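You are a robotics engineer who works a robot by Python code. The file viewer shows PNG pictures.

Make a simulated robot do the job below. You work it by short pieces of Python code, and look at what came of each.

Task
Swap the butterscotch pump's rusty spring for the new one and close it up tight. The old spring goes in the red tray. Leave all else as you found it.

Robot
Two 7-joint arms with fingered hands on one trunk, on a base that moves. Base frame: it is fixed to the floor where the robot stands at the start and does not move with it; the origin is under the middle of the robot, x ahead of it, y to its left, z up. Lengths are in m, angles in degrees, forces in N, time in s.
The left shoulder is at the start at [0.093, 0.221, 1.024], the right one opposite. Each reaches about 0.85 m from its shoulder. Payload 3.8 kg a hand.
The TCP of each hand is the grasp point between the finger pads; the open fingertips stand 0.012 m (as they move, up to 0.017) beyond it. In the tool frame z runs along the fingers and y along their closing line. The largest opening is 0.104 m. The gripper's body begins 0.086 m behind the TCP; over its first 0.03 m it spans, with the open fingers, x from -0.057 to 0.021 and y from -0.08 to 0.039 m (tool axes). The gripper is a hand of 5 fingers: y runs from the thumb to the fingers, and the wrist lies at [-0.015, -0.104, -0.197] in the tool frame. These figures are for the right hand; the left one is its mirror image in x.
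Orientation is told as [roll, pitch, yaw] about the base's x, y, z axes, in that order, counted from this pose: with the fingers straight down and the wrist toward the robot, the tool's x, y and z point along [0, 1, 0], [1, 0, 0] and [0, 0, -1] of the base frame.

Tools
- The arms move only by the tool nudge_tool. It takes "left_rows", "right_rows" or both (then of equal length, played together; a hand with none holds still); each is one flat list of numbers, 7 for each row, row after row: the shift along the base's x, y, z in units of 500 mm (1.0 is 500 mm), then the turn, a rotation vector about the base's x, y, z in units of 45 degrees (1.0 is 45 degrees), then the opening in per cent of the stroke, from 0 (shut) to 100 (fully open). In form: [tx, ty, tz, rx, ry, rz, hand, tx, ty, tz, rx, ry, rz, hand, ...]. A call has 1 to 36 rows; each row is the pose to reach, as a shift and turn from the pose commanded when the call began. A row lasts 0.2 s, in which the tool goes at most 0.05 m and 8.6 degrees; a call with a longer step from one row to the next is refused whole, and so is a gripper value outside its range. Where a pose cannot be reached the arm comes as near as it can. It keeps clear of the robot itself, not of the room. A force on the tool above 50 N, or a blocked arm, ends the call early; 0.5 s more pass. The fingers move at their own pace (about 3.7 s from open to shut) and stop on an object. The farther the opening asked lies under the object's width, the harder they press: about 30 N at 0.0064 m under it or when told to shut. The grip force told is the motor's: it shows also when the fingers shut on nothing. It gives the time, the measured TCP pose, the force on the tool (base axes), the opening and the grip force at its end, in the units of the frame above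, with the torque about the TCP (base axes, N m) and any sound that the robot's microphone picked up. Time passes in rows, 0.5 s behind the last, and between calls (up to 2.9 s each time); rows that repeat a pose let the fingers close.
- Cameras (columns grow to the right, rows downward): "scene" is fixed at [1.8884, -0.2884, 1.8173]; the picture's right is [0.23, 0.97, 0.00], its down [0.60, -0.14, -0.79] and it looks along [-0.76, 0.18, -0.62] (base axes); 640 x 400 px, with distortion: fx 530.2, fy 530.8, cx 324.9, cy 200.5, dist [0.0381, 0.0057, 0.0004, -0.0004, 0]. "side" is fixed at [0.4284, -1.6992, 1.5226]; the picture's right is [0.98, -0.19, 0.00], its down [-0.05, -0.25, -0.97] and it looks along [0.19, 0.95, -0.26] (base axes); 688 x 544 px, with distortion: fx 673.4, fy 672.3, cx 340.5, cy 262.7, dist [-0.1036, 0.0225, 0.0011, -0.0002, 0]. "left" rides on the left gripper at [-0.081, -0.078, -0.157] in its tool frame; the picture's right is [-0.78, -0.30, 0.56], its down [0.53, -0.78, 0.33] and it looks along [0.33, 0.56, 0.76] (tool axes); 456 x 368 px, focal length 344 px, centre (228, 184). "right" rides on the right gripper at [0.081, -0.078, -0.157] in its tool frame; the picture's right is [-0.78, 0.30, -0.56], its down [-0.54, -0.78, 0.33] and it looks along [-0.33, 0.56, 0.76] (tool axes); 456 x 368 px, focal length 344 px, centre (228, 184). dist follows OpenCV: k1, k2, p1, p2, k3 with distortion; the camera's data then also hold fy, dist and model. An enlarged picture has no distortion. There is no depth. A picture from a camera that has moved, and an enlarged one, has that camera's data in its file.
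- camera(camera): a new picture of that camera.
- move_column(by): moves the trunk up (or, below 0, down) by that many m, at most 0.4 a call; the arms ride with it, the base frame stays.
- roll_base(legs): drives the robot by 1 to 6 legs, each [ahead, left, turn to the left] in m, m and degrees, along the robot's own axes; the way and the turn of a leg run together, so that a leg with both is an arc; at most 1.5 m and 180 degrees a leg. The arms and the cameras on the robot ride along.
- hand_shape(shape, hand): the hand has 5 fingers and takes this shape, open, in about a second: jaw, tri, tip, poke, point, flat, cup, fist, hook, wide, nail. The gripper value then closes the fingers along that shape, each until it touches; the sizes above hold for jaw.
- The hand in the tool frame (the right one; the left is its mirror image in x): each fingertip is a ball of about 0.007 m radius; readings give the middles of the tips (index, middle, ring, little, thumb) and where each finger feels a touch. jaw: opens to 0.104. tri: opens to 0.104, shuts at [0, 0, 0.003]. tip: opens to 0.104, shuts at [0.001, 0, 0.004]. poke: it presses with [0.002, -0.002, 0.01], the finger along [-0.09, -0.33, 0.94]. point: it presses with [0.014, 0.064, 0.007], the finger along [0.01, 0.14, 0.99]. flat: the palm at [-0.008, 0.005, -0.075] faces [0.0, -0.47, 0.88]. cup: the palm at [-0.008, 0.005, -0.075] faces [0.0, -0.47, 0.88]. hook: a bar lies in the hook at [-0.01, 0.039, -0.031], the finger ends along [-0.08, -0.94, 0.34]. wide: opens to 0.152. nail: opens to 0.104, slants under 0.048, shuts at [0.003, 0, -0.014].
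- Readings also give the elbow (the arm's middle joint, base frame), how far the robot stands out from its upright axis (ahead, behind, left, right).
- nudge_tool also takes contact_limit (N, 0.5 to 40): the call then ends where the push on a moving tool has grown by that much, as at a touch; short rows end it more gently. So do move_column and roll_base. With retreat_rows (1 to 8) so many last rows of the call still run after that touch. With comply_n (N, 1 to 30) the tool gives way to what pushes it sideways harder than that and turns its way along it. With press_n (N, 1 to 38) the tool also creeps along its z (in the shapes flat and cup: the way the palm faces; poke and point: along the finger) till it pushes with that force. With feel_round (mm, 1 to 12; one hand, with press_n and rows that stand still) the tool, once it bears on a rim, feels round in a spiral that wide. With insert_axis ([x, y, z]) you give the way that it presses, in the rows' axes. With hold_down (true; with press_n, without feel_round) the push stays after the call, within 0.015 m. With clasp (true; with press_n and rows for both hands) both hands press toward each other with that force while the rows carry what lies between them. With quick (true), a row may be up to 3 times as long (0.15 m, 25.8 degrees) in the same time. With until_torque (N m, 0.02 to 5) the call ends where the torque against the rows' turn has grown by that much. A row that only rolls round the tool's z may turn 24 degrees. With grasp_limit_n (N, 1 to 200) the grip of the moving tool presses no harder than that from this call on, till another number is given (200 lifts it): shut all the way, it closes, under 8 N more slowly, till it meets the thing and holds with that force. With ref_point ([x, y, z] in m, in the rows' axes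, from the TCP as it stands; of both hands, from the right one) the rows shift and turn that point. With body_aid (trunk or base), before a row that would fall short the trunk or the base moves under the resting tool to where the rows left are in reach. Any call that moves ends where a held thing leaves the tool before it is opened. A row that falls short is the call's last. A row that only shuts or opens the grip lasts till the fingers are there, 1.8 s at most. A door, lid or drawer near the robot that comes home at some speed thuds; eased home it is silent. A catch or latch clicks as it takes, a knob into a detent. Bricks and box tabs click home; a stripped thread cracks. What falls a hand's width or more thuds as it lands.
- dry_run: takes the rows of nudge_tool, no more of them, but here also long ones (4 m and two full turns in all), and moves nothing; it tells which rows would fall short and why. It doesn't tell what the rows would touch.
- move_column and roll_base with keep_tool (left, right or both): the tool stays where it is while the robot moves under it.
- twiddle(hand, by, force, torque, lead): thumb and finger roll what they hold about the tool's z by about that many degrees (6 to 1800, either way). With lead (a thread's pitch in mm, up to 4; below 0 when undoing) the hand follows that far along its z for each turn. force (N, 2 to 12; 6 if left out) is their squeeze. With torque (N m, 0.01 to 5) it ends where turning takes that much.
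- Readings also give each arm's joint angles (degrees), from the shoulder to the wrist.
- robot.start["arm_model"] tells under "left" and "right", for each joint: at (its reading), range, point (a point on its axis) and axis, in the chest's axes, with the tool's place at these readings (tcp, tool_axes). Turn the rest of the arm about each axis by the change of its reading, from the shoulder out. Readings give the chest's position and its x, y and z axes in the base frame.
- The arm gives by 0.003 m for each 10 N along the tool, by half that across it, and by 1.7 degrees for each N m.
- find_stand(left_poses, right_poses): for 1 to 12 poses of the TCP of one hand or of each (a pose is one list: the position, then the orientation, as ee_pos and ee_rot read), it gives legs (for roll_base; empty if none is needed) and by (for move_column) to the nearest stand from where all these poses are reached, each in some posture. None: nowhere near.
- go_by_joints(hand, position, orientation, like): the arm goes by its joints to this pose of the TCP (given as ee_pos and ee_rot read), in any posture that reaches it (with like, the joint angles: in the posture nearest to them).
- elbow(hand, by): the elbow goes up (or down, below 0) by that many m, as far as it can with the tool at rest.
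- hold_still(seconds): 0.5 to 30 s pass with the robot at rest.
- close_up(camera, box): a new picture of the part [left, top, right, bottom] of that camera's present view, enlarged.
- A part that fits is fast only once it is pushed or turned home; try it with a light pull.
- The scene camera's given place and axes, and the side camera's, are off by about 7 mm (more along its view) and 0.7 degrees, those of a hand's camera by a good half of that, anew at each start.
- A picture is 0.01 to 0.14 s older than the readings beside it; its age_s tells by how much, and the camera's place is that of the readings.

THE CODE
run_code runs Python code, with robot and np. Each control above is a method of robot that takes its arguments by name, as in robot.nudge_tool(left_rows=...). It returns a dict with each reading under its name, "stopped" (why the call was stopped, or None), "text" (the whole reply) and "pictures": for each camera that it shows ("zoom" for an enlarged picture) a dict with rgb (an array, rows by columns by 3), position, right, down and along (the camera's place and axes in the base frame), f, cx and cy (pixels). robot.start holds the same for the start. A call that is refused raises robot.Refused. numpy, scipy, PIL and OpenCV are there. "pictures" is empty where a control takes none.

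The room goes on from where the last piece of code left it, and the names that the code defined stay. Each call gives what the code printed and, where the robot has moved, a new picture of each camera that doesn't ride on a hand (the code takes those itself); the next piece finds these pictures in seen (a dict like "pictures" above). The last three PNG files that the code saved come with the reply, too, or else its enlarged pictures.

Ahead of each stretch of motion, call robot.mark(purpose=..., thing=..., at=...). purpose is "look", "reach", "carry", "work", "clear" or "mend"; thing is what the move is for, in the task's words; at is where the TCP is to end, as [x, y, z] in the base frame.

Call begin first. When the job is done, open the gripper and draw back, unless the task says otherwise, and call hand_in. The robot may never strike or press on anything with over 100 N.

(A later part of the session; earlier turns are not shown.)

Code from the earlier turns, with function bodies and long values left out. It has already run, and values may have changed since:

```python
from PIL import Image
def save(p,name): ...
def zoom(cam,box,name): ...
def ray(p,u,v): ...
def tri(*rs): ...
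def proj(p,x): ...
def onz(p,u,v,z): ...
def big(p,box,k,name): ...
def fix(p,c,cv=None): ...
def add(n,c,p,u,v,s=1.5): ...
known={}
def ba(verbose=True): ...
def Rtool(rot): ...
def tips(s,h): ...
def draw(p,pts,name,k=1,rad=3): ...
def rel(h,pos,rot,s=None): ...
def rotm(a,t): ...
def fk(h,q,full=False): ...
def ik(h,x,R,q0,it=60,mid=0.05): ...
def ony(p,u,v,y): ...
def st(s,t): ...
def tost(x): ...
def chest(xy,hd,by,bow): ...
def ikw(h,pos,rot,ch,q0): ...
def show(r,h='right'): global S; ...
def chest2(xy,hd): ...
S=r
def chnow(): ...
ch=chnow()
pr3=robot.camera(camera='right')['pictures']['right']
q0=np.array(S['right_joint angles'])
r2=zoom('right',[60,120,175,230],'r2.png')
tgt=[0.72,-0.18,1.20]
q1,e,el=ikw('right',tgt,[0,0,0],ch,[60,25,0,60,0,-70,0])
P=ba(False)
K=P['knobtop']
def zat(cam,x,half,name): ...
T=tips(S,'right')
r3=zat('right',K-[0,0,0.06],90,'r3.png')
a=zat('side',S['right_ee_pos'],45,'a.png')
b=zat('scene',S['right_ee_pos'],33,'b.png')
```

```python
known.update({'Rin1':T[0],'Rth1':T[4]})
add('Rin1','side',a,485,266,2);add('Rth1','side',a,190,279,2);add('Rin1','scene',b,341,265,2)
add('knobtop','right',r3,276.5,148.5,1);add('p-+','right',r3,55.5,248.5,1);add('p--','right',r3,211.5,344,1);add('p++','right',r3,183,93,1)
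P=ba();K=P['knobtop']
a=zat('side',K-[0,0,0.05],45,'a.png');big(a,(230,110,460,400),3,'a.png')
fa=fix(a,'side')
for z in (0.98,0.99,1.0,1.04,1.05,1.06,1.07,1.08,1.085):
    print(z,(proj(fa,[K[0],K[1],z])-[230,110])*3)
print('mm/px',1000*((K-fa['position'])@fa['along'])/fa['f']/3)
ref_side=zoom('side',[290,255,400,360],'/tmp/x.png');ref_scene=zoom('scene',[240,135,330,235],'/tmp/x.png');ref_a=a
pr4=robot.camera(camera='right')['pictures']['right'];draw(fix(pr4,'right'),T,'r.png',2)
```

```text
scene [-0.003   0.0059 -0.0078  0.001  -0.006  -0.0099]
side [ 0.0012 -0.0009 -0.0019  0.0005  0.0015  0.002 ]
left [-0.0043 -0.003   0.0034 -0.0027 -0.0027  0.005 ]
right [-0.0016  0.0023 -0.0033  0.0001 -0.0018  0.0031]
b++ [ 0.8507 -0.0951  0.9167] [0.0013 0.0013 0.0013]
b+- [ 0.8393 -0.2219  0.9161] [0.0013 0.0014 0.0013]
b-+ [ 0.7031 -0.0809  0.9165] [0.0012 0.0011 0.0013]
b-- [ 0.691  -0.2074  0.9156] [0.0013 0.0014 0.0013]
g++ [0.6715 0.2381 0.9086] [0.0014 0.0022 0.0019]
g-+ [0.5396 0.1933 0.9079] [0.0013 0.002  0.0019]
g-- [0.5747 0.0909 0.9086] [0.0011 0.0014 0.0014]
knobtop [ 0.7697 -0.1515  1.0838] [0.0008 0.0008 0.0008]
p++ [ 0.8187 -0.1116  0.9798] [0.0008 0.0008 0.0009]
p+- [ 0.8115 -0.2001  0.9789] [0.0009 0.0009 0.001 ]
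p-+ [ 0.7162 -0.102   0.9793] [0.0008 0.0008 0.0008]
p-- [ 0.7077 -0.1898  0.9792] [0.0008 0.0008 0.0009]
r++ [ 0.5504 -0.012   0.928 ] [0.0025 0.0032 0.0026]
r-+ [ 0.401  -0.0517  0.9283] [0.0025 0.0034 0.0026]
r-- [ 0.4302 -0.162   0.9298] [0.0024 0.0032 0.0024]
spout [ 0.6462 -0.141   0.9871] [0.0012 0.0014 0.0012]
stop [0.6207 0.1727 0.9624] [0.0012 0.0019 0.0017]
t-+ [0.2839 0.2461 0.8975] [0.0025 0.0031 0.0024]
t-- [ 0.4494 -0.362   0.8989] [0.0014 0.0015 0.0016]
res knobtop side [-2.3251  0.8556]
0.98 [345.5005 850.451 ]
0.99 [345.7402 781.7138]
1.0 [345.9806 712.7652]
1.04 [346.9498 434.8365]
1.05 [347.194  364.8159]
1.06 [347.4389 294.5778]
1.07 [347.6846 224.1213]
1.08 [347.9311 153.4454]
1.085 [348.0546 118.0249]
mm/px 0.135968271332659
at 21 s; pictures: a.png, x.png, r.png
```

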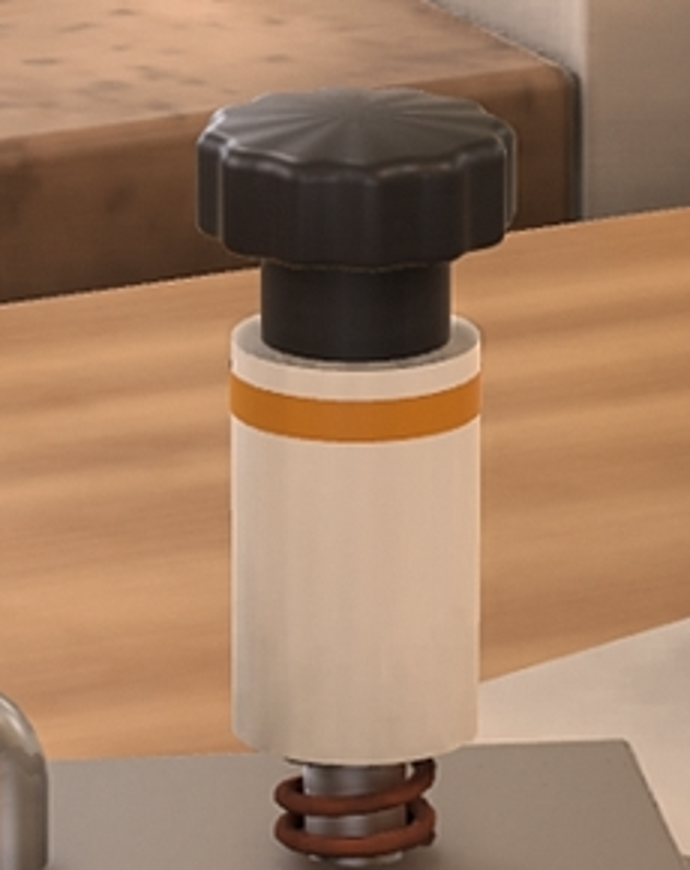

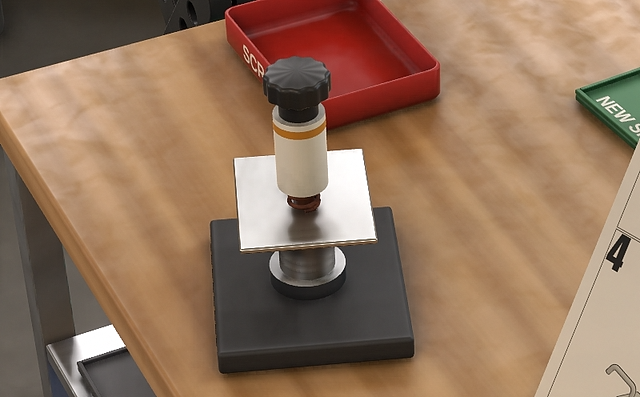

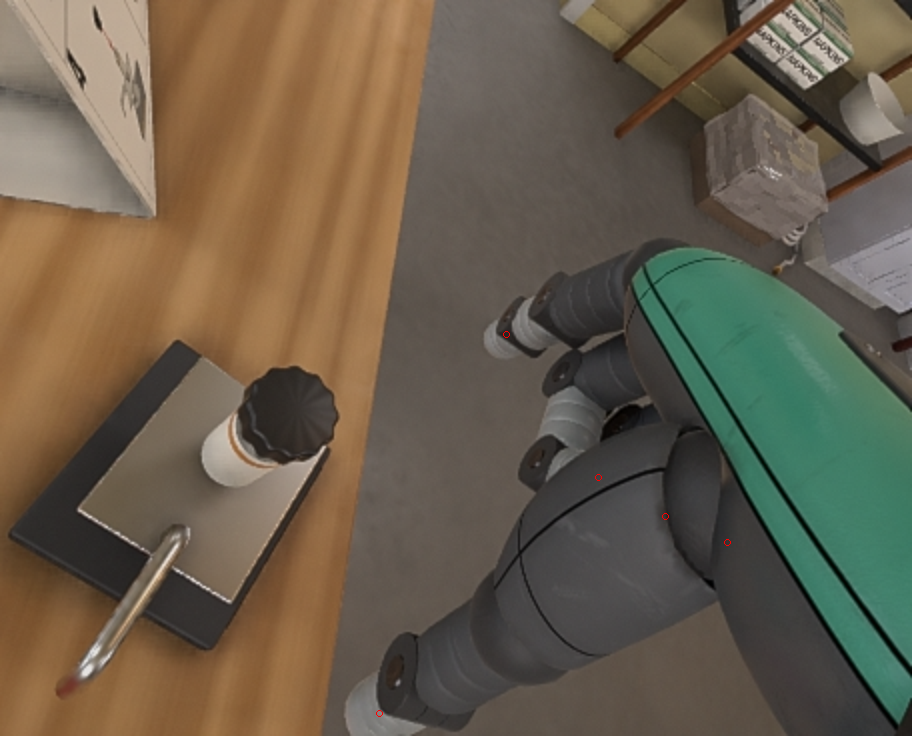

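```python
GR={'right':100.0,'left':100.0}
def mkrows(wps,rot=None,grip=None,h='right',v=0.2,w=35.,blend=0.03,nmin=2,rspan=(0,1),gspan=(0,0.01),hold=0):
    p0=np.array(S[h+'_ee_pos']);pts=[p0]+[np.array(x,float) for x in wps]
    path=[pts[0]]
    for i in range(1,len(pts)-1):
        a_,b_,c_=pts[i-1],pts[i],pts[i+1]
        la,lc=np.linalg.norm(a_-b_),np.linalg.norm(c_-b_)
        A=b_+(a_-b_)/la*min(blend,la*0.5);C=b_+(c_-b_)/lc*min(blend,lc*0.5)
        path+=[(1-t)**2*A+2*t*(1-t)*b_+t*t*C for t in np.linspace(0,1,9)]
    path.append(pts[-1]);path=np.array(path)
    s=np.r_[0,np.cumsum(np.linalg.norm(np.diff(path,axis=0),axis=1))]
    rv=np.zeros(3) if rot is None else np.array(rel(h,p0,rot)[3:])*45
    n=int(max(nmin,np.ceil(1.5*s[-1]/v/0.2),np.ceil(1.5*np.linalg.norm(rv)/w/0.2/(rspan[1]-rspan[0]))))
    g0=GR[h];g1=g0 if grip is None else grip
    rows=[]
    for k in range(1,n+1):
        t=k/n;u=t*t*(3-2*t)
        p=np.array([np.interp(u*s[-1],s,path[:,j]) for j in range(3)])
        tr=np.clip((t-rspan[0])/(rspan[1]-rspan[0]),0,1);tr=tr*tr*(3-2*tr)
        tg=np.clip((t-gspan[0])/(gspan[1]-gspan[0]),0,1)
        rows.append([*((p-p0)/0.5),*(rv*tr/45),g0+(g1-g0)*tg])
    rows+=[rows[-1]]*hold
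    return [float(x) for r_ in rows for x in r_]
SKIP=('trunk','robot x','stands','chest','right_elbow','left_elbow')
def show(r,h='right'):
    global S
    if h+'_ee_pos' in r: S=r
    print('\n'.join(l for l in r['text'].split('\n') if not l.startswith(('left_' if h=='right' else 'right_',)+SKIP)))
def nudge(rows,h='right',**kw):
    r=robot.nudge_tool(**{h+'_rows':[float(x) for x in rows]},**kw);GR[h]=rows[-1];show(r,h);return r
def move(wps,h='right',opts={},**kw):
    rows=mkrows(wps,h=h,**kw)
    t=robot.dry_run(**{h+'_rows':rows})['text']
    if 'every row is in reach' not in t: raise RuntimeError(t)
    return nudge(rows,h,**opts)
AXIS=np.array([0.7703,-0.1515])
robot.mark(purpose='reach',thing='knob of the butterscotch pump',at=[*map(float,AXIS),1.078])
r=move([[*AXIS,1.135],[*AXIS,1.078]],rot=[0,0,-20],grip=58,v=0.12,rspan=(0,0.75),hold=1)
T=tips(S,'right');print(T)
a=zat('side',[*AXIS,1.07],45,'a.png');b=zat('scene',[*AXIS,1.06],33,'b.png');c=zat('right',[*AXIS,1.075],90,'c.png')
```

```text
time: 23.8
right_ee_pos: [0.7689, -0.1506, 1.0788]
right_ee_rot: [-0.2, 0.0, -20.2]
right_contact_force: [-0.1, -0.4, -0.5]
right_wrist_torque: [-0.02, 0.01, -0.01]
right_grip_width: 0.0635
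right_finger_force: 0.0
right_shape: tip
right_fingertips: [[0.0002, 0.0372, 0.0044], [-0.0091, -0.0043, -0.0474], [-0.0253, -0.0066, -0.0549], [-0.0359, -0.0081, -0.0618], [-0.0001, -0.0392, 0.003]]
right_joint angles: [75.2, 31.8, -56.2, 69.6, 33.6, -89.4, 60.5]
right joints allow a turn about the tool's z of: [50.0, -90.0]
[[ 0.8039 -0.1633  1.0744]
 [ 0.7618 -0.1575  1.1262]
 [ 0.754  -0.1719  1.1338]
 [ 0.749  -0.1813  1.1407]
 [ 0.7321 -0.1372  1.0758]]
at 24 s; pictures: scene, side, a.png, b.png, c.png
```

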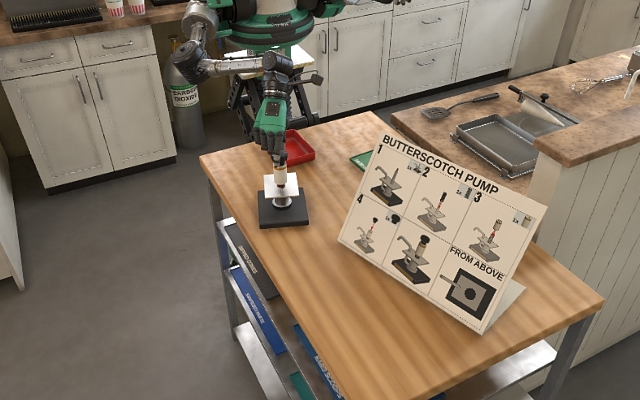

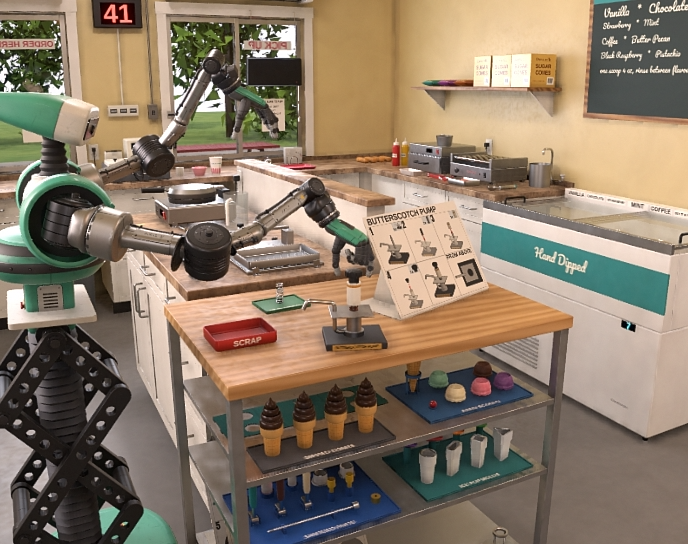

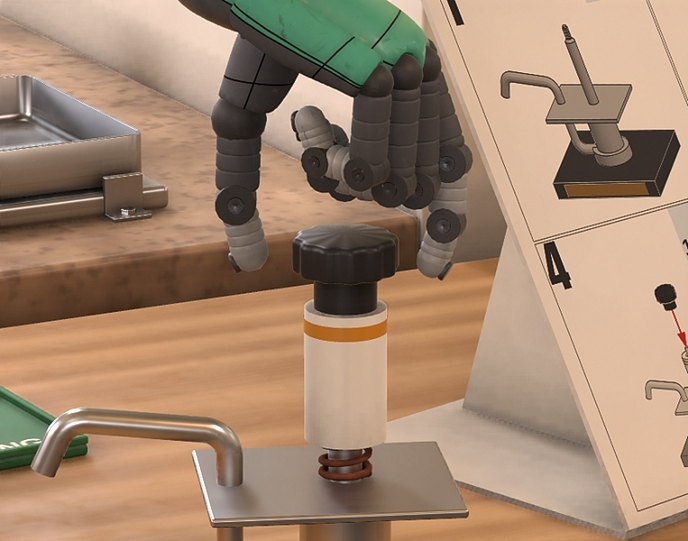

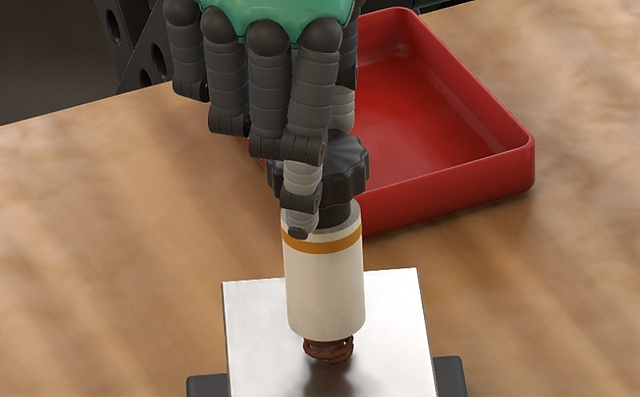

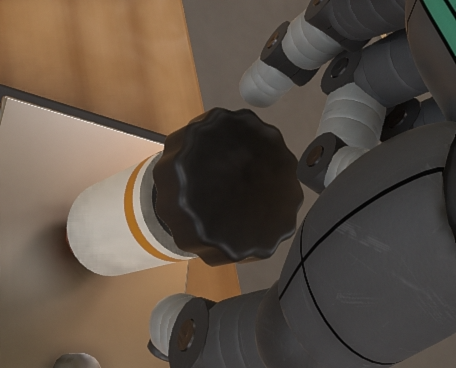

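```python
def circ(c,r,z,n=24): return [[c[0]+r*np.cos(t),c[1]+r*np.sin(t),z] for t in np.linspace(0,2*np.pi,n,endpoint=False)]
pts=[T[0],T[4]]+circ(AXIS,0.017,0.9975)+circ(AXIS,0.022,1.080)
draw(fix(a,'side'),pts,'a.png',2,2);draw(fix(b,'scene'),pts,'b.png',2,2);draw(fix(c,'right'),pts,'c.png',2,2)
print(c['position'], np.array(S['right_ee_pos'])+Rtool(S['right_ee_rot'])@[0.081,-0.078,-0.157])
```

```text
[ 0.7251 -0.0478  1.2361] [ 0.7239 -0.0471  1.2355]
at 24 s; pictures: a.png, b.png, c.png
```

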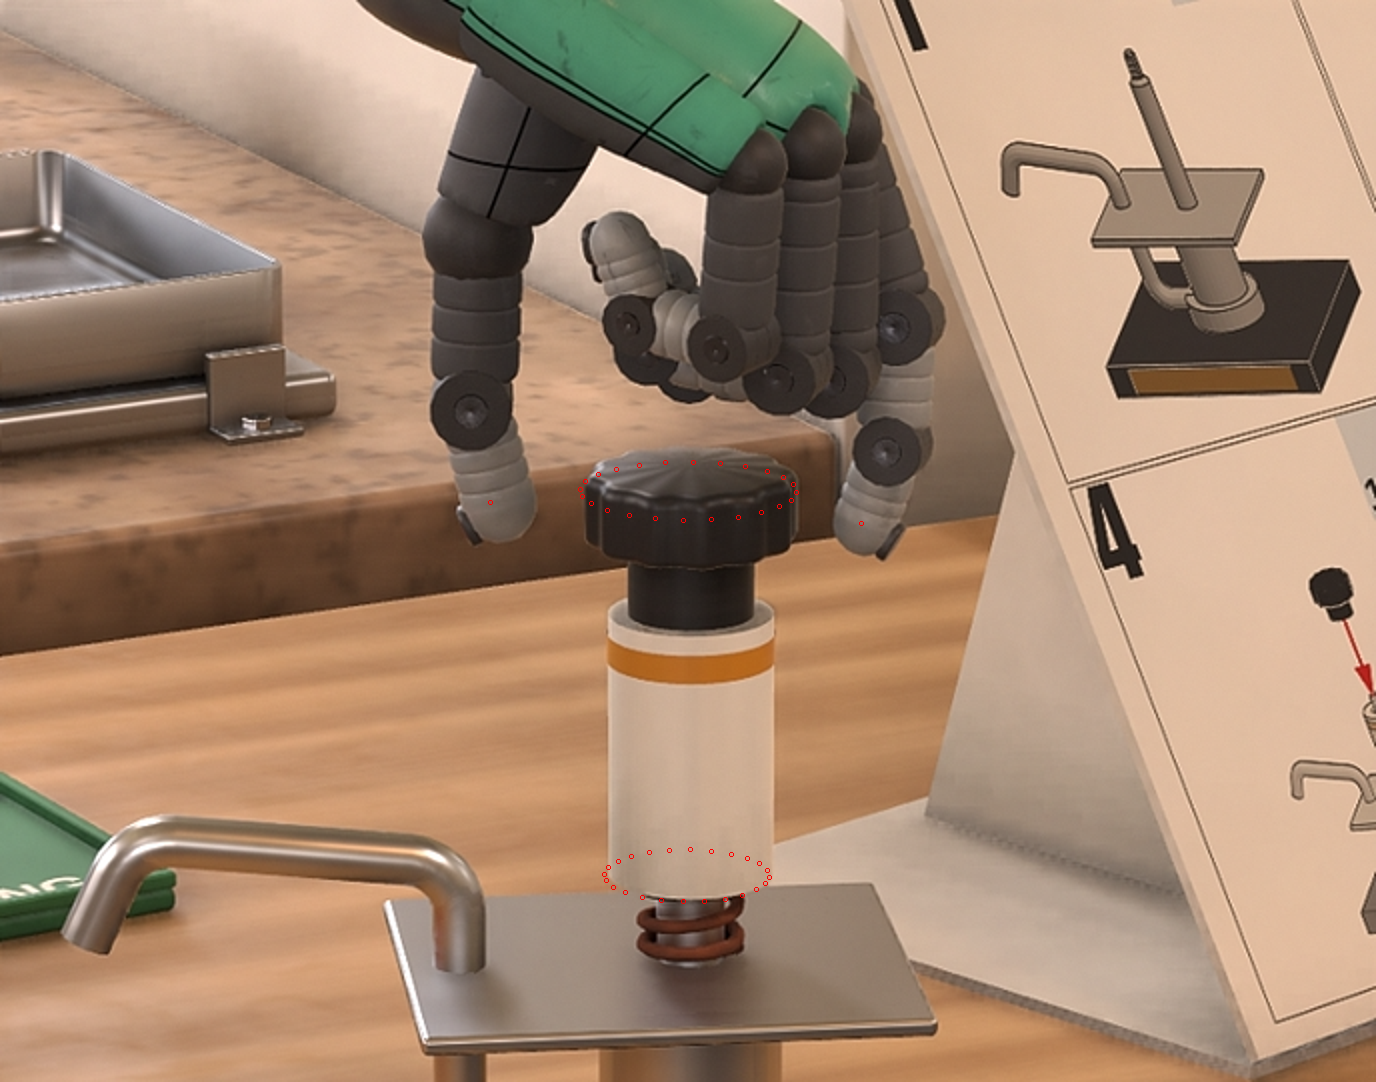

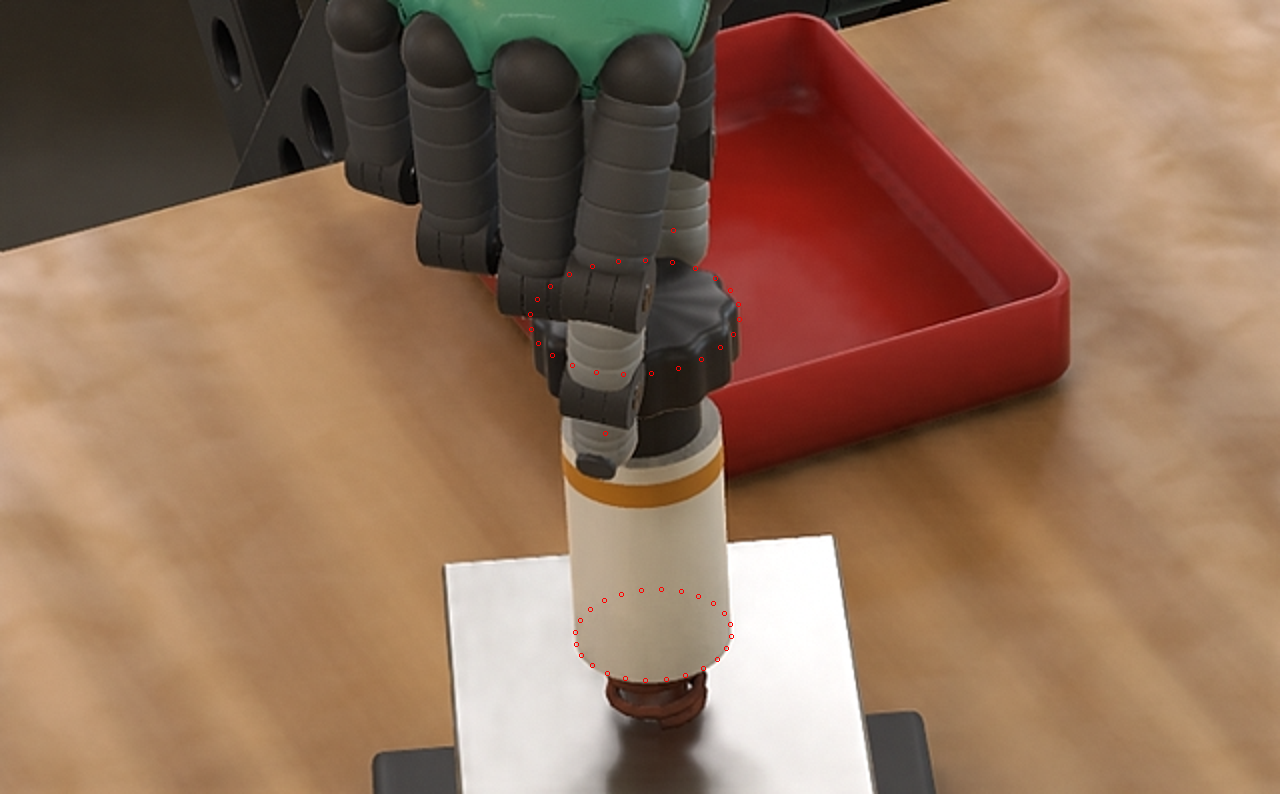

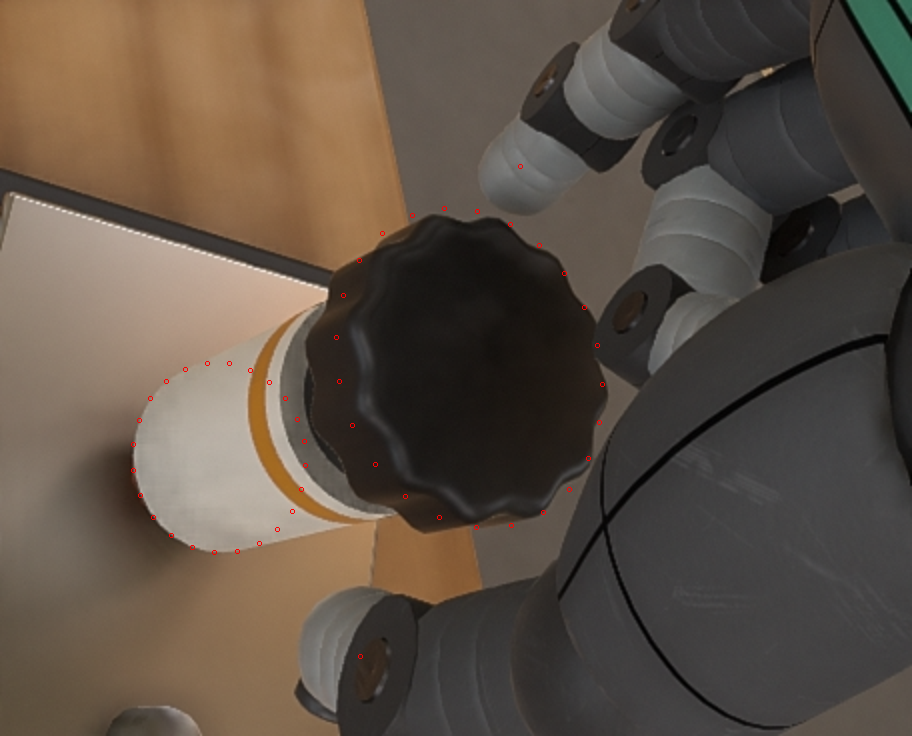

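```python
robot.mark(purpose='work',thing='knob of the butterscotch pump (unscrew)',at=[*map(float,AXIS),1.078])
d=[0.001/0.5,-0.0005/0.5,-0.0003/0.5]
r=nudge((d+[0,0,0,25])*4,grasp_limit_n=22)
rows=[]
for k in range(1,6): rows+=[0,0,0,0,0,5*k/45,25]
r=nudge(rows,until_torque=0.7)
a=zoom('side',[290,255,400,360],'a.png');b=zoom('scene',[240,135,330,235],'b.png');c=zat('right',[*AXIS,1.075],90,'c.png')
```

```text
time: 25.1
right_ee_pos: [0.7711, -0.1514, 1.0784]
right_ee_rot: [-0.1, 0.0, -20.2]
right_contact_force: [1.7, -0.1, -0.1]
right_mean force: [0.99, 0.13, -0.08]
right_wrist_torque: [0.01, -0.01, 0.03]
right_grip_width: 0.0341
right_finger_force: 21.8
right_shape: tip
right_fingertips: [[-0.0012, 0.0238, 0.0048], [-0.0092, -0.0044, -0.0505], [-0.0245, -0.0088, -0.0586], [-0.0363, -0.0083, -0.0647], [0.0002, -0.0257, 0.0036]]
right_touch: [[-0.0012, 0.0195, 0.0027], -, -, -, [0.0006, -0.0209, 0.0023]]
right_joint angles: [76.1, 32.2, -57.8, 69.2, 34.8, -88.7, 61.0]
right joints allow a turn about the tool's z of: [50.0, -90.0]
time: 26.6
right_ee_pos: [0.7709, -0.1513, 1.0784]
right_ee_rot: [0.1, -0.2, 4.9]
right_contact_force: [1.7, -0.9, 2.1]
right_wrist_torque: [0.04, -0.02, -0.05]
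right_grip_width: 0.0326
right_finger_force: 22.1
right_shape: tip
right_fingertips: [[-0.0012, 0.0238, 0.0048], [-0.0092, -0.0029, -0.058], [-0.0245, -0.0045, -0.0661], [-0.0374, -0.005, -0.0713], [0.0002, -0.0257, 0.0036]]
right_touch: [[-0.0019, 0.0204, 0.0036], -, -, -, [0.0008, -0.0206, 0.003]]
right_joint angles: [73.1, 38.1, -54.2, 73.0, 45.7, -76.8, 36.3]
right joints allow a turn about the tool's z of: [70.0, -70.0]
at 27 s; pictures: scene, side, a.png, b.png, c.png
```

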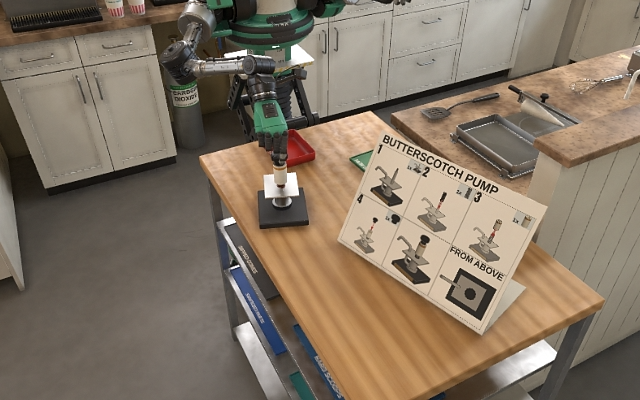

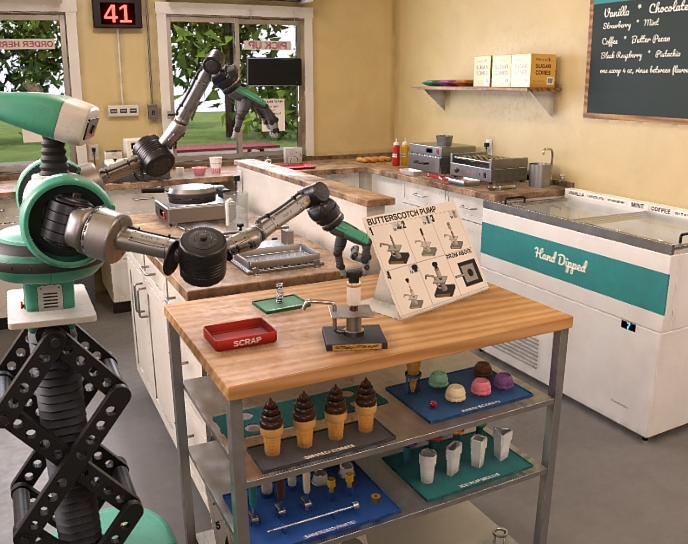

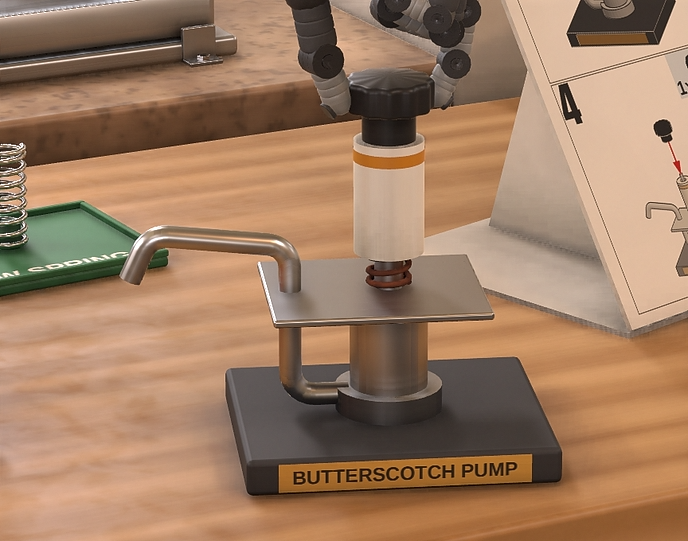

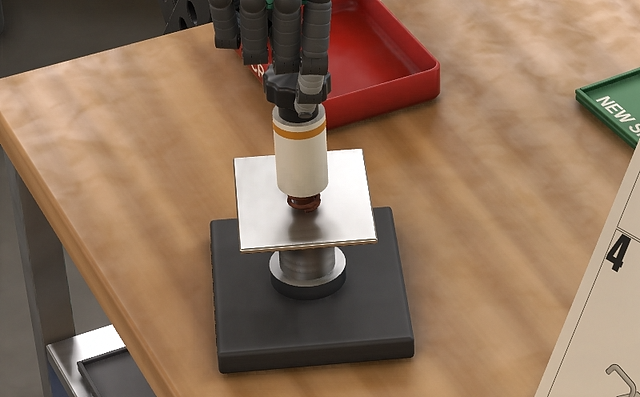

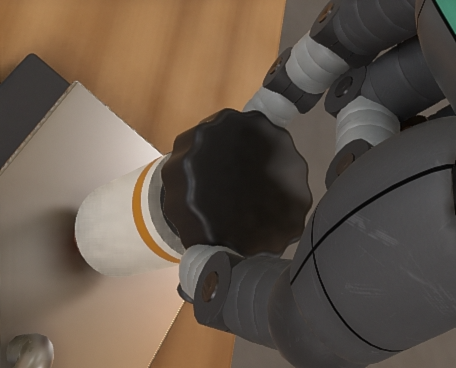

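```python
robot.mark(purpose='work',thing='knob of the butterscotch pump (unscrew)',at=[*map(float,AXIS),1.081])
r=robot.twiddle(hand='right',by=-360,force=6,lead=-2.5);show(r)
a=zat('side',K-[0,0,0.05],45,'a.png');big(a,(230,110,460,400),3,'a.png');c=zat('right',[*AXIS,1.075],90,'c.png')
```

```text
time: 83.8
right_ee_pos: [0.7697, -0.1514, 1.0827]
right_ee_rot: [0.2, 0.5, 4.7]
right_contact_force: [0.0, 0.1, -0.1]
right_mean force: [0.52, -0.48, -0.31]
right_wrist_torque: [-0.03, 0.02, -0.01]
right_grip_width: 0.0467
right_finger_force: 0.1
right_shape: tip
right_fingertips: [[0.0001, 0.0311, 0.0042], [-0.0076, -0.0028, -0.0494], [-0.0252, -0.0069, -0.0583], [-0.0374, -0.0076, -0.0636], [0.0008, -0.0313, 0.0031]]
right_joint angles: [67.9, 33.5, -42.9, 72.4, 38.6, -81.4, 32.0]
fingers rolled: -360.0
strokes: 7
at 84 s; pictures: scene, side, a.png, c.png
```

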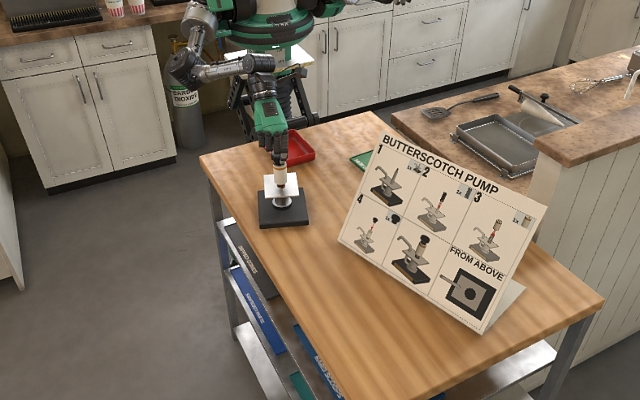

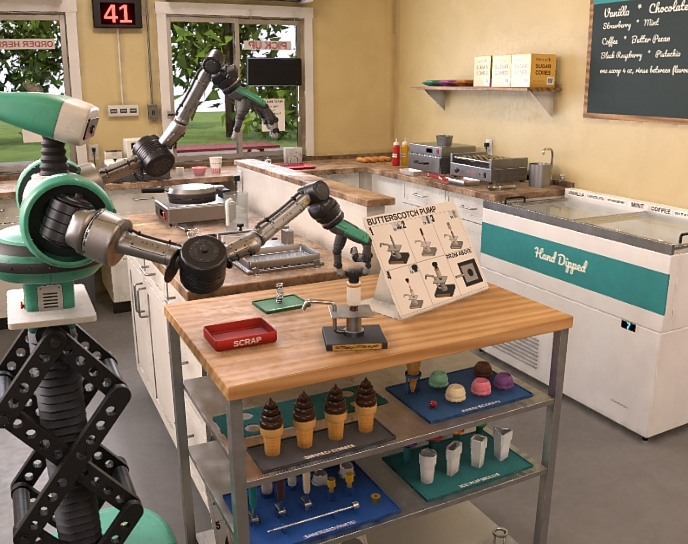

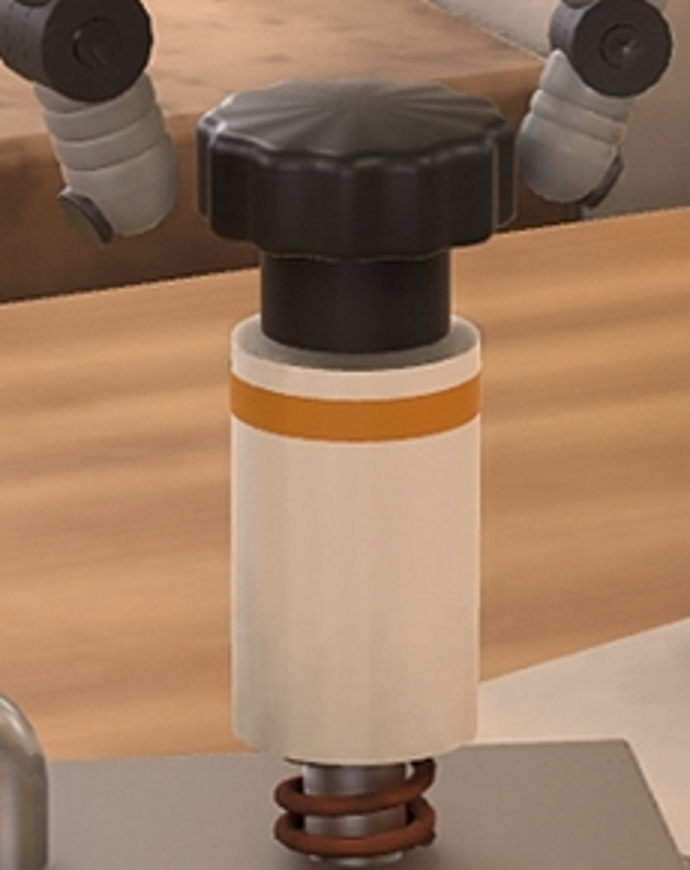

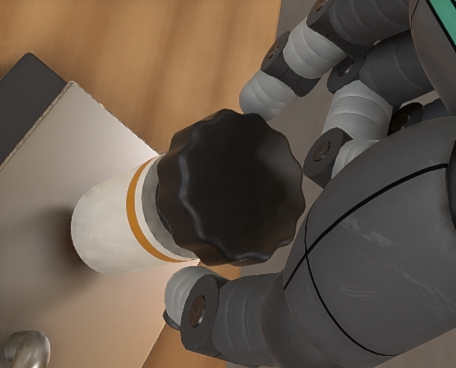

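```python
import cv2
def gray(p): return cv2.cvtColor(np.asarray(p['rgb']).astype(np.uint8),cv2.COLOR_RGB2GRAY).astype(np.float32)
def rise(name='a.png'):
    a=zat('side',K-[0,0,0.05],45,name);big(a,(230,80,460,400),3,name)
    def edge(p):
        g=gray(p)[:,341:357].mean(1);i0=200;d=np.diff(g)
        seg=g[195:236];i=195+int(np.argmax(seg>75))
        return i-1+(75-g[i-1])/(g[i]-g[i-1])
    return (edge(ref_a)-edge(a))*3/7.02
print('rise',rise())
AXIS=np.array([0.7705,-0.1515])
def ease(n): 
    t=np.arange(1,n+1)/n; return 0.5*t+0.5*t*t*(3-2*t)
def stroke(y0,y1,zc,pull=0.0015,opn=54,cls=25,lim=12,quiet=True,**kw):
    # open, swing back to y0, shut, turn to y1, light pull
    cur=S['right_ee_rot'][2]
    d=list((np.array([*AXIS,zc])-S['right_ee_pos'])/0.5)
    if np.hypot(d[0],d[1])*0.5<0.0012: d[0]=d[1]=0.
    rows=d+[0,0,0,opn]
    if GR['right']<opn-10: rows+=d+[0,0,0,opn]
    for u in ease(int(np.ceil(abs(y0-cur)/18))): rows+=d+[0,0,u*(y0-cur)/45,opn]
    rows+=d+[0,0,(y0-cur)/45,cls]
    for u in ease(int(np.ceil(abs(y1-y0)/14))): rows+=d+[0,0,(y0-cur+u*(y1-y0))/45,cls]
    if pull: rows+=[d[0],d[1],d[2]+pull/0.5,0,0,(y1-cur)/45,cls]*4
    t=robot.dry_run(right_rows=[float(x) for x in rows])['text']
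    if 'every row is in reach' not in t: raise RuntimeError(t)
    return nudge(rows,grasp_limit_n=lim,**kw)
GR['right']=46
robot.mark(purpose='work',thing='knob of the butterscotch pump (unscrew)',at=[*map(float,AXIS),1.081])
r=stroke(-50,65,1.0805)
print('rise',rise());c=zat('right',[*AXIS,1.075],90,'c.png')
```

```text
rise 0.69389015
time: 88.8
right_ee_pos: [0.7701, -0.1523, 1.0805]
right_ee_rot: [0.4, 0.4, 65.2]
right_contact_force: [1.4, -2.7, -2.2]
right_mean force: [0.83, -2.05, -2.74]
right_wrist_torque: [0.0, 0.02, -0.03]
right_grip_width: 0.0351
right_finger_force: 12.2
right_shape: tip
right_fingertips: [[0.0003, 0.025, 0.005], [-0.0084, -0.0033, -0.0591], [-0.0255, -0.0051, -0.0655], [-0.0371, -0.0056, -0.0716], [-0.0016, -0.0262, 0.0029]]
right_touch: [[0.0001, 0.0213, 0.0046], -, -, -, [-0.0023, -0.0208, 0.0027]]
right_joint angles: [76.1, 27.4, -35.7, 42.9, 71.2, -82.2, -46.6]
right joints allow a turn about the tool's z of: [130.0, -10.0]
rise 0.7502695
at 89 s; pictures: scene, side, a.png, c.png
```

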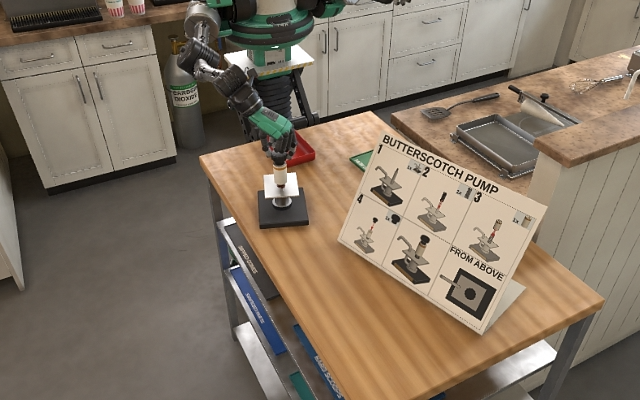

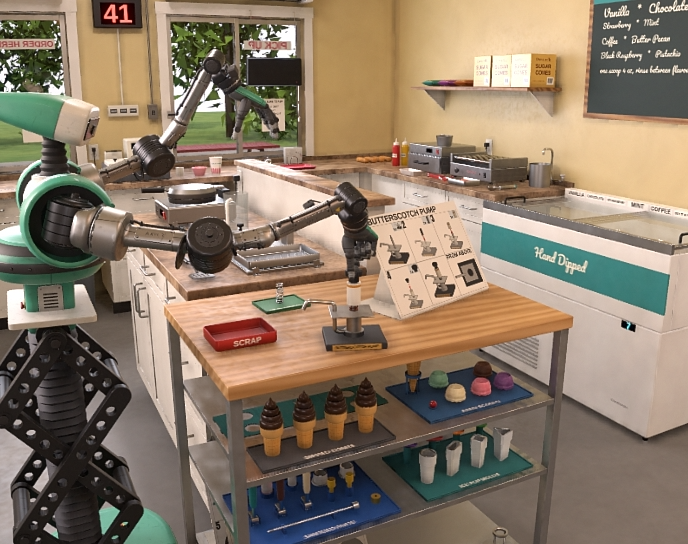

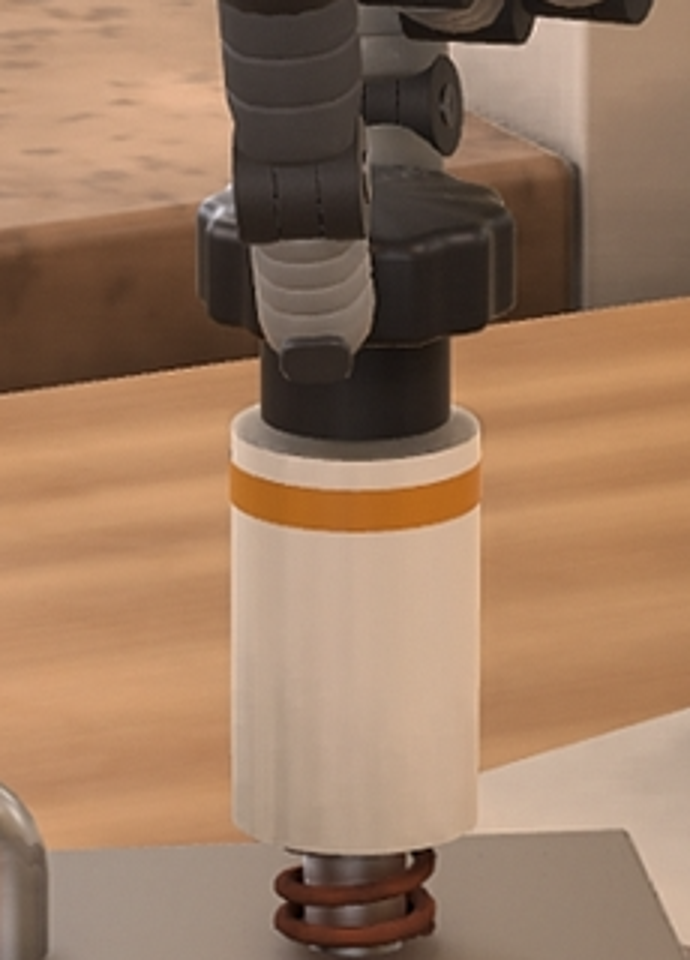

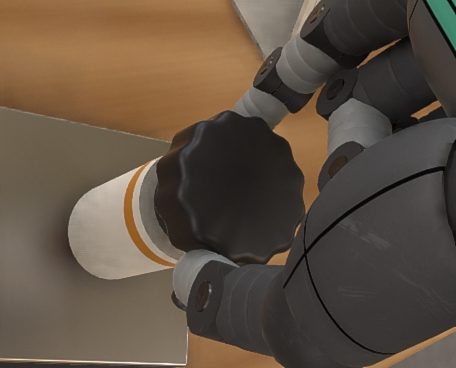

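```python
def rise(name='a.png'):
    a=zat('side',K-[0,0,0.05],45,name);big(a,(230,80,460,400),3,name)
    def edge(p):
        g=gray(p)[:,350:362].mean(1)
        seg=g[203:236];i=203+int(np.argmax(seg>45))
        return i-1+(45-g[i-1])/(g[i]-g[i-1])
    return (edge(ref_a)-edge(a))*3/7.02
def stroke(y0,y1,dz,pull=0.0015,opn=54,cls=25,lim=12,dxy=(0,0),step=14,**kw):
    global S
    cur=S['right_ee_rot'][2]
    d=[dxy[0]/0.5,dxy[1]/0.5,dz/0.5]
    rows=(d+[0,0,0,opn])*2
    for u in ease(int(np.ceil(abs(y0-cur)/18))): rows+=d+[0,0,u*(y0-cur)/45,opn]
    rows+=d+[0,0,(y0-cur)/45,cls]
    for u in ease(int(np.ceil(abs(y1-y0)/step))): rows+=d+[0,0,(y0-cur+u*(y1-y0))/45,cls]
    if pull: rows+=[d[0],d[1],d[2]+pull/0.5,0,0,(y1-cur)/45,cls]*3
    rows=[float(x) for x in rows]
    t=robot.dry_run(right_rows=rows)['text']
    if 'every row is in reach' not in t: raise RuntimeError(t)
    r=robot.nudge_tool(right_rows=rows,grasp_limit_n=lim,**kw);S=r;GR['right']=cls
    print(r['time'],r['right_ee_pos'],r['right_ee_rot'],'F',r['right_contact_force'],r.get('right_mean force'),'T',r['right_wrist_torque'],'w',r['right_grip_width'],r['stopped'],[l for l in r['text'].split('\n') if 'sound' in l or 'heard' in l])
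    return r
print(rise())
total=25+360+115
for i in range(5):
    r=stroke(-55,60,-0.0011);total+=115
    print(total,'rise',rise())
    if r['stopped'] or r['right_mean force'][2]>-1.2: break
c=zat('right',[*AXIS,1.075],90,'c.png')
```

```text
1.4170394
94.3 [0.7696, -0.1503, 1.0811] [0.1, 0.2, 60.1] F [2.3, -3.4, -3.0] [1.57, -3.2, -2.1] T [-0.05, 0.05, -0.03] w 0.0328 None []
615 rise 1.4719058
99.8 [0.7703, -0.1512, 1.0821] [0.2, 0.3, 59.9] F [3.8, -1.4, -1.5] [2.95, -1.54, -1.14] T [0.03, 0.01, -0.02] w 0.0349 None []
730 rise 1.468065
at 100 s; pictures: scene, side, a.png, c.png
```

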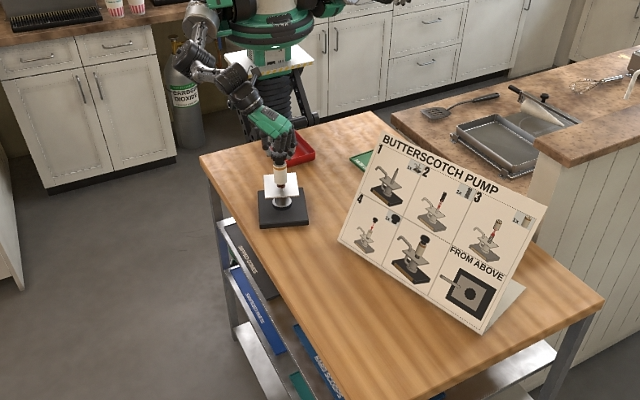

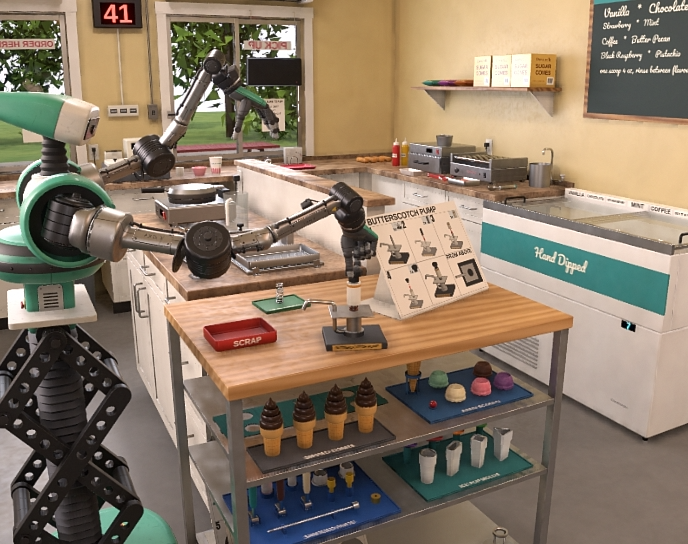

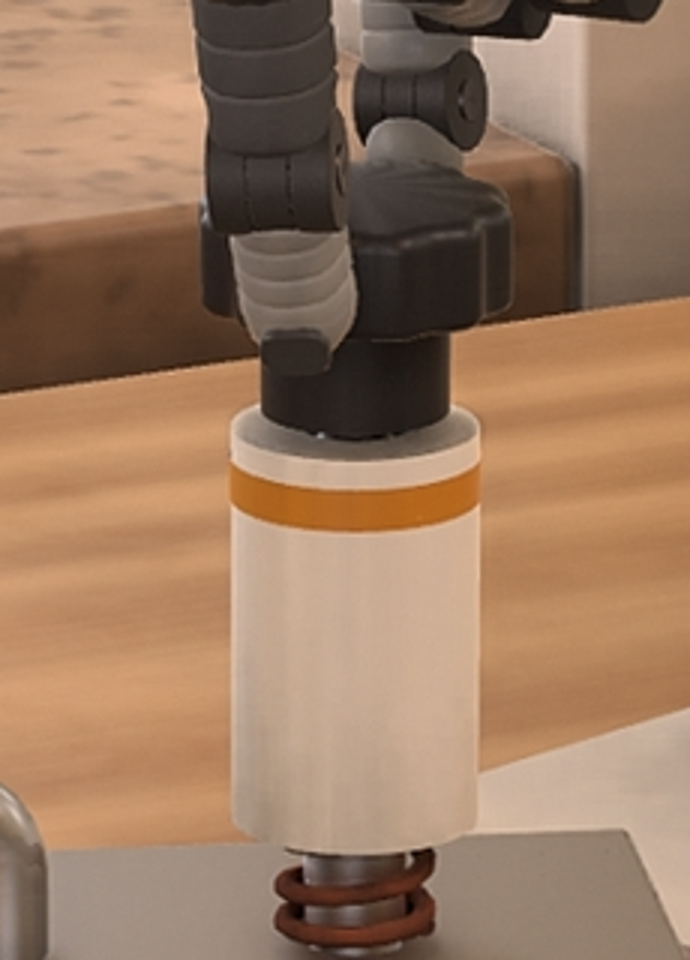

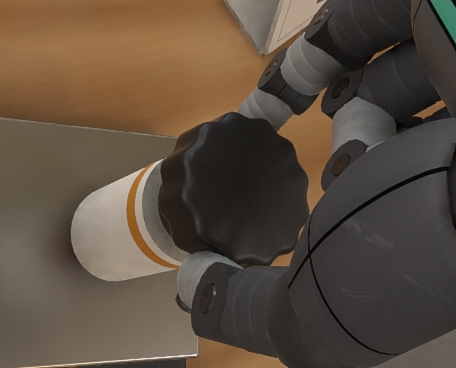

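```python
def edge(p):
    out=[]
    for c0 in (372,373,374,375):
        g=gray(p)[:,c0];seg=g[201:236];i=201+int(np.argmax(seg>55))
        out.append(i-1+(55-g[i-1])/(g[i]-g[i-1]))
    return np.mean(out)
def rise(name='a.png'):
    global lasta
    lasta=zat('side',K-[0,0,0.05],45,name);big(lasta,(230,80,460,400),3,name)
    return (edge(ref_a)-edge(lasta))*3/7.02
print(rise())
def pair(p,q,box,k,name):
    im=np.hstack([np.asarray(x['rgb'])[box[1]:box[3],box[0]:box[2]] for x in (p,q)]).astype(np.uint8)
    im=Image.fromarray(im);im.resize((im.width*k,im.height*k),Image.BICUBIC).save(name)
pair(ref_a,lasta,(280,115,415,265),5,'a.png')
```

```text
2.3670948
at 100 s; pictures: a.png
```

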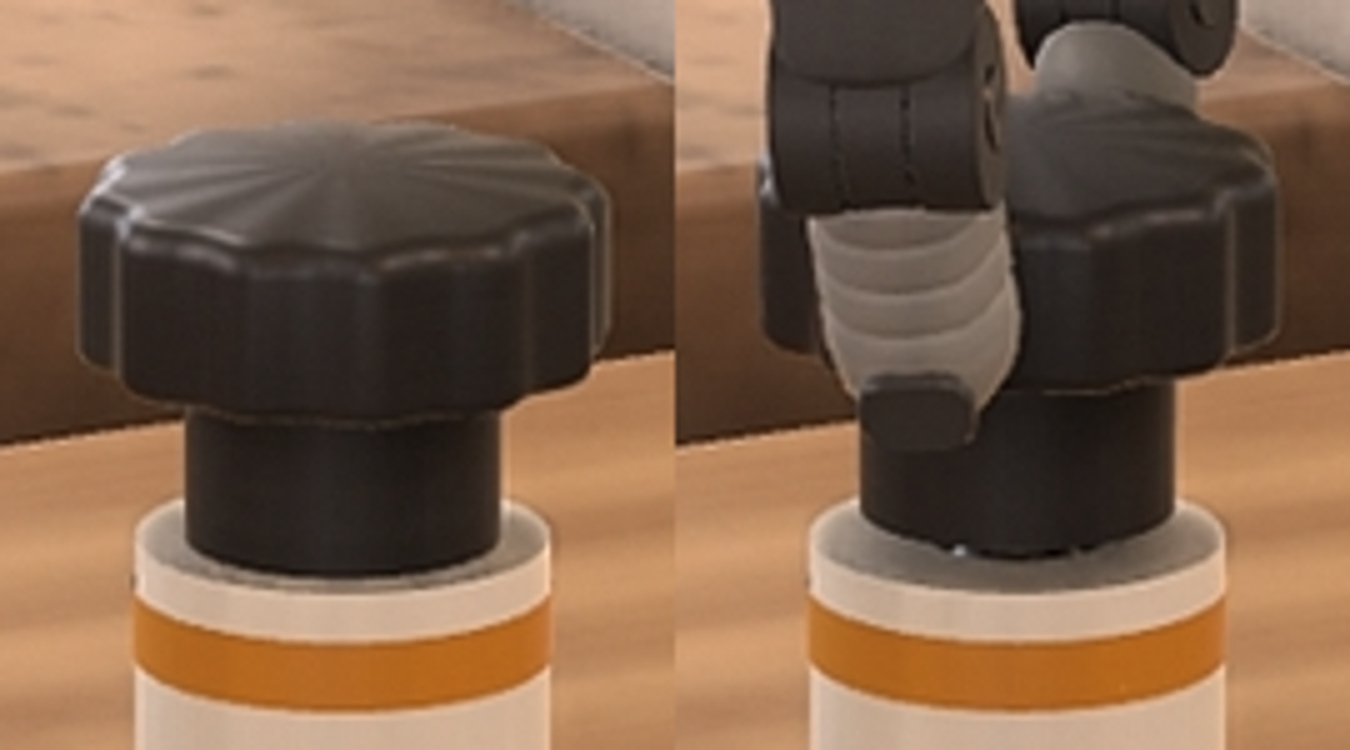

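```python
robot.mark(purpose='work',thing='knob of the butterscotch pump (unscrew)',at=[*map(float,AXIS),1.084])
last=2.37;lastpull=0.0015
for i in range(8):
    dxy=(0.0006,-0.0005) if i==0 else (0,0)
    r=stroke(-55,60,0.0004-lastpull,pull=0.0024,dxy=dxy);total+=115;lastpull=0.0024
    h=rise();print(total,'rise',h)
    if r['stopped'] or r['right_mean force'][2]>-1.2 or h-last>1.1: break
    last=h
c=zat('right',[*AXIS,1.075],90,'c.png')
```

```text
105.3 [0.7707, -0.152, 1.0813] [0.4, 0.3, 59.9] F [1.5, -1.5, -4.5] [2.23, -1.44, -2.82] T [0.03, -0.04, -0.02] w 0.0348 None []
845 rise 2.8402214
110.8 [0.7692, -0.1517, 1.0828] [0.3, 0.2, 60.0] F [1.0, -0.3, -1.4] [1.86, -0.34, -1.84] T [0.0, 0.0, -0.03] w 0.0364 None []
960 rise 3.2758012
116.3 [0.7717, -0.1515, 1.0817] [0.2, 0.4, 60.2] F [3.1, -1.6, -3.2] [2.5, -1.02, -3.42] T [0.0, -0.01, 0.02] w 0.0359 None []
1075 rise 3.6764162
121.8 [0.7698, -0.1502, 1.084] [-0.1, 0.4, 59.6] F [0.6, 0.3, -0.5] [0.1, 0.24, -0.02] T [0.0, 0.0, 0.0] w 0.0355 None []
1190 rise 6.7228007
at 122 s; pictures: scene, side, a.png, c.png
```

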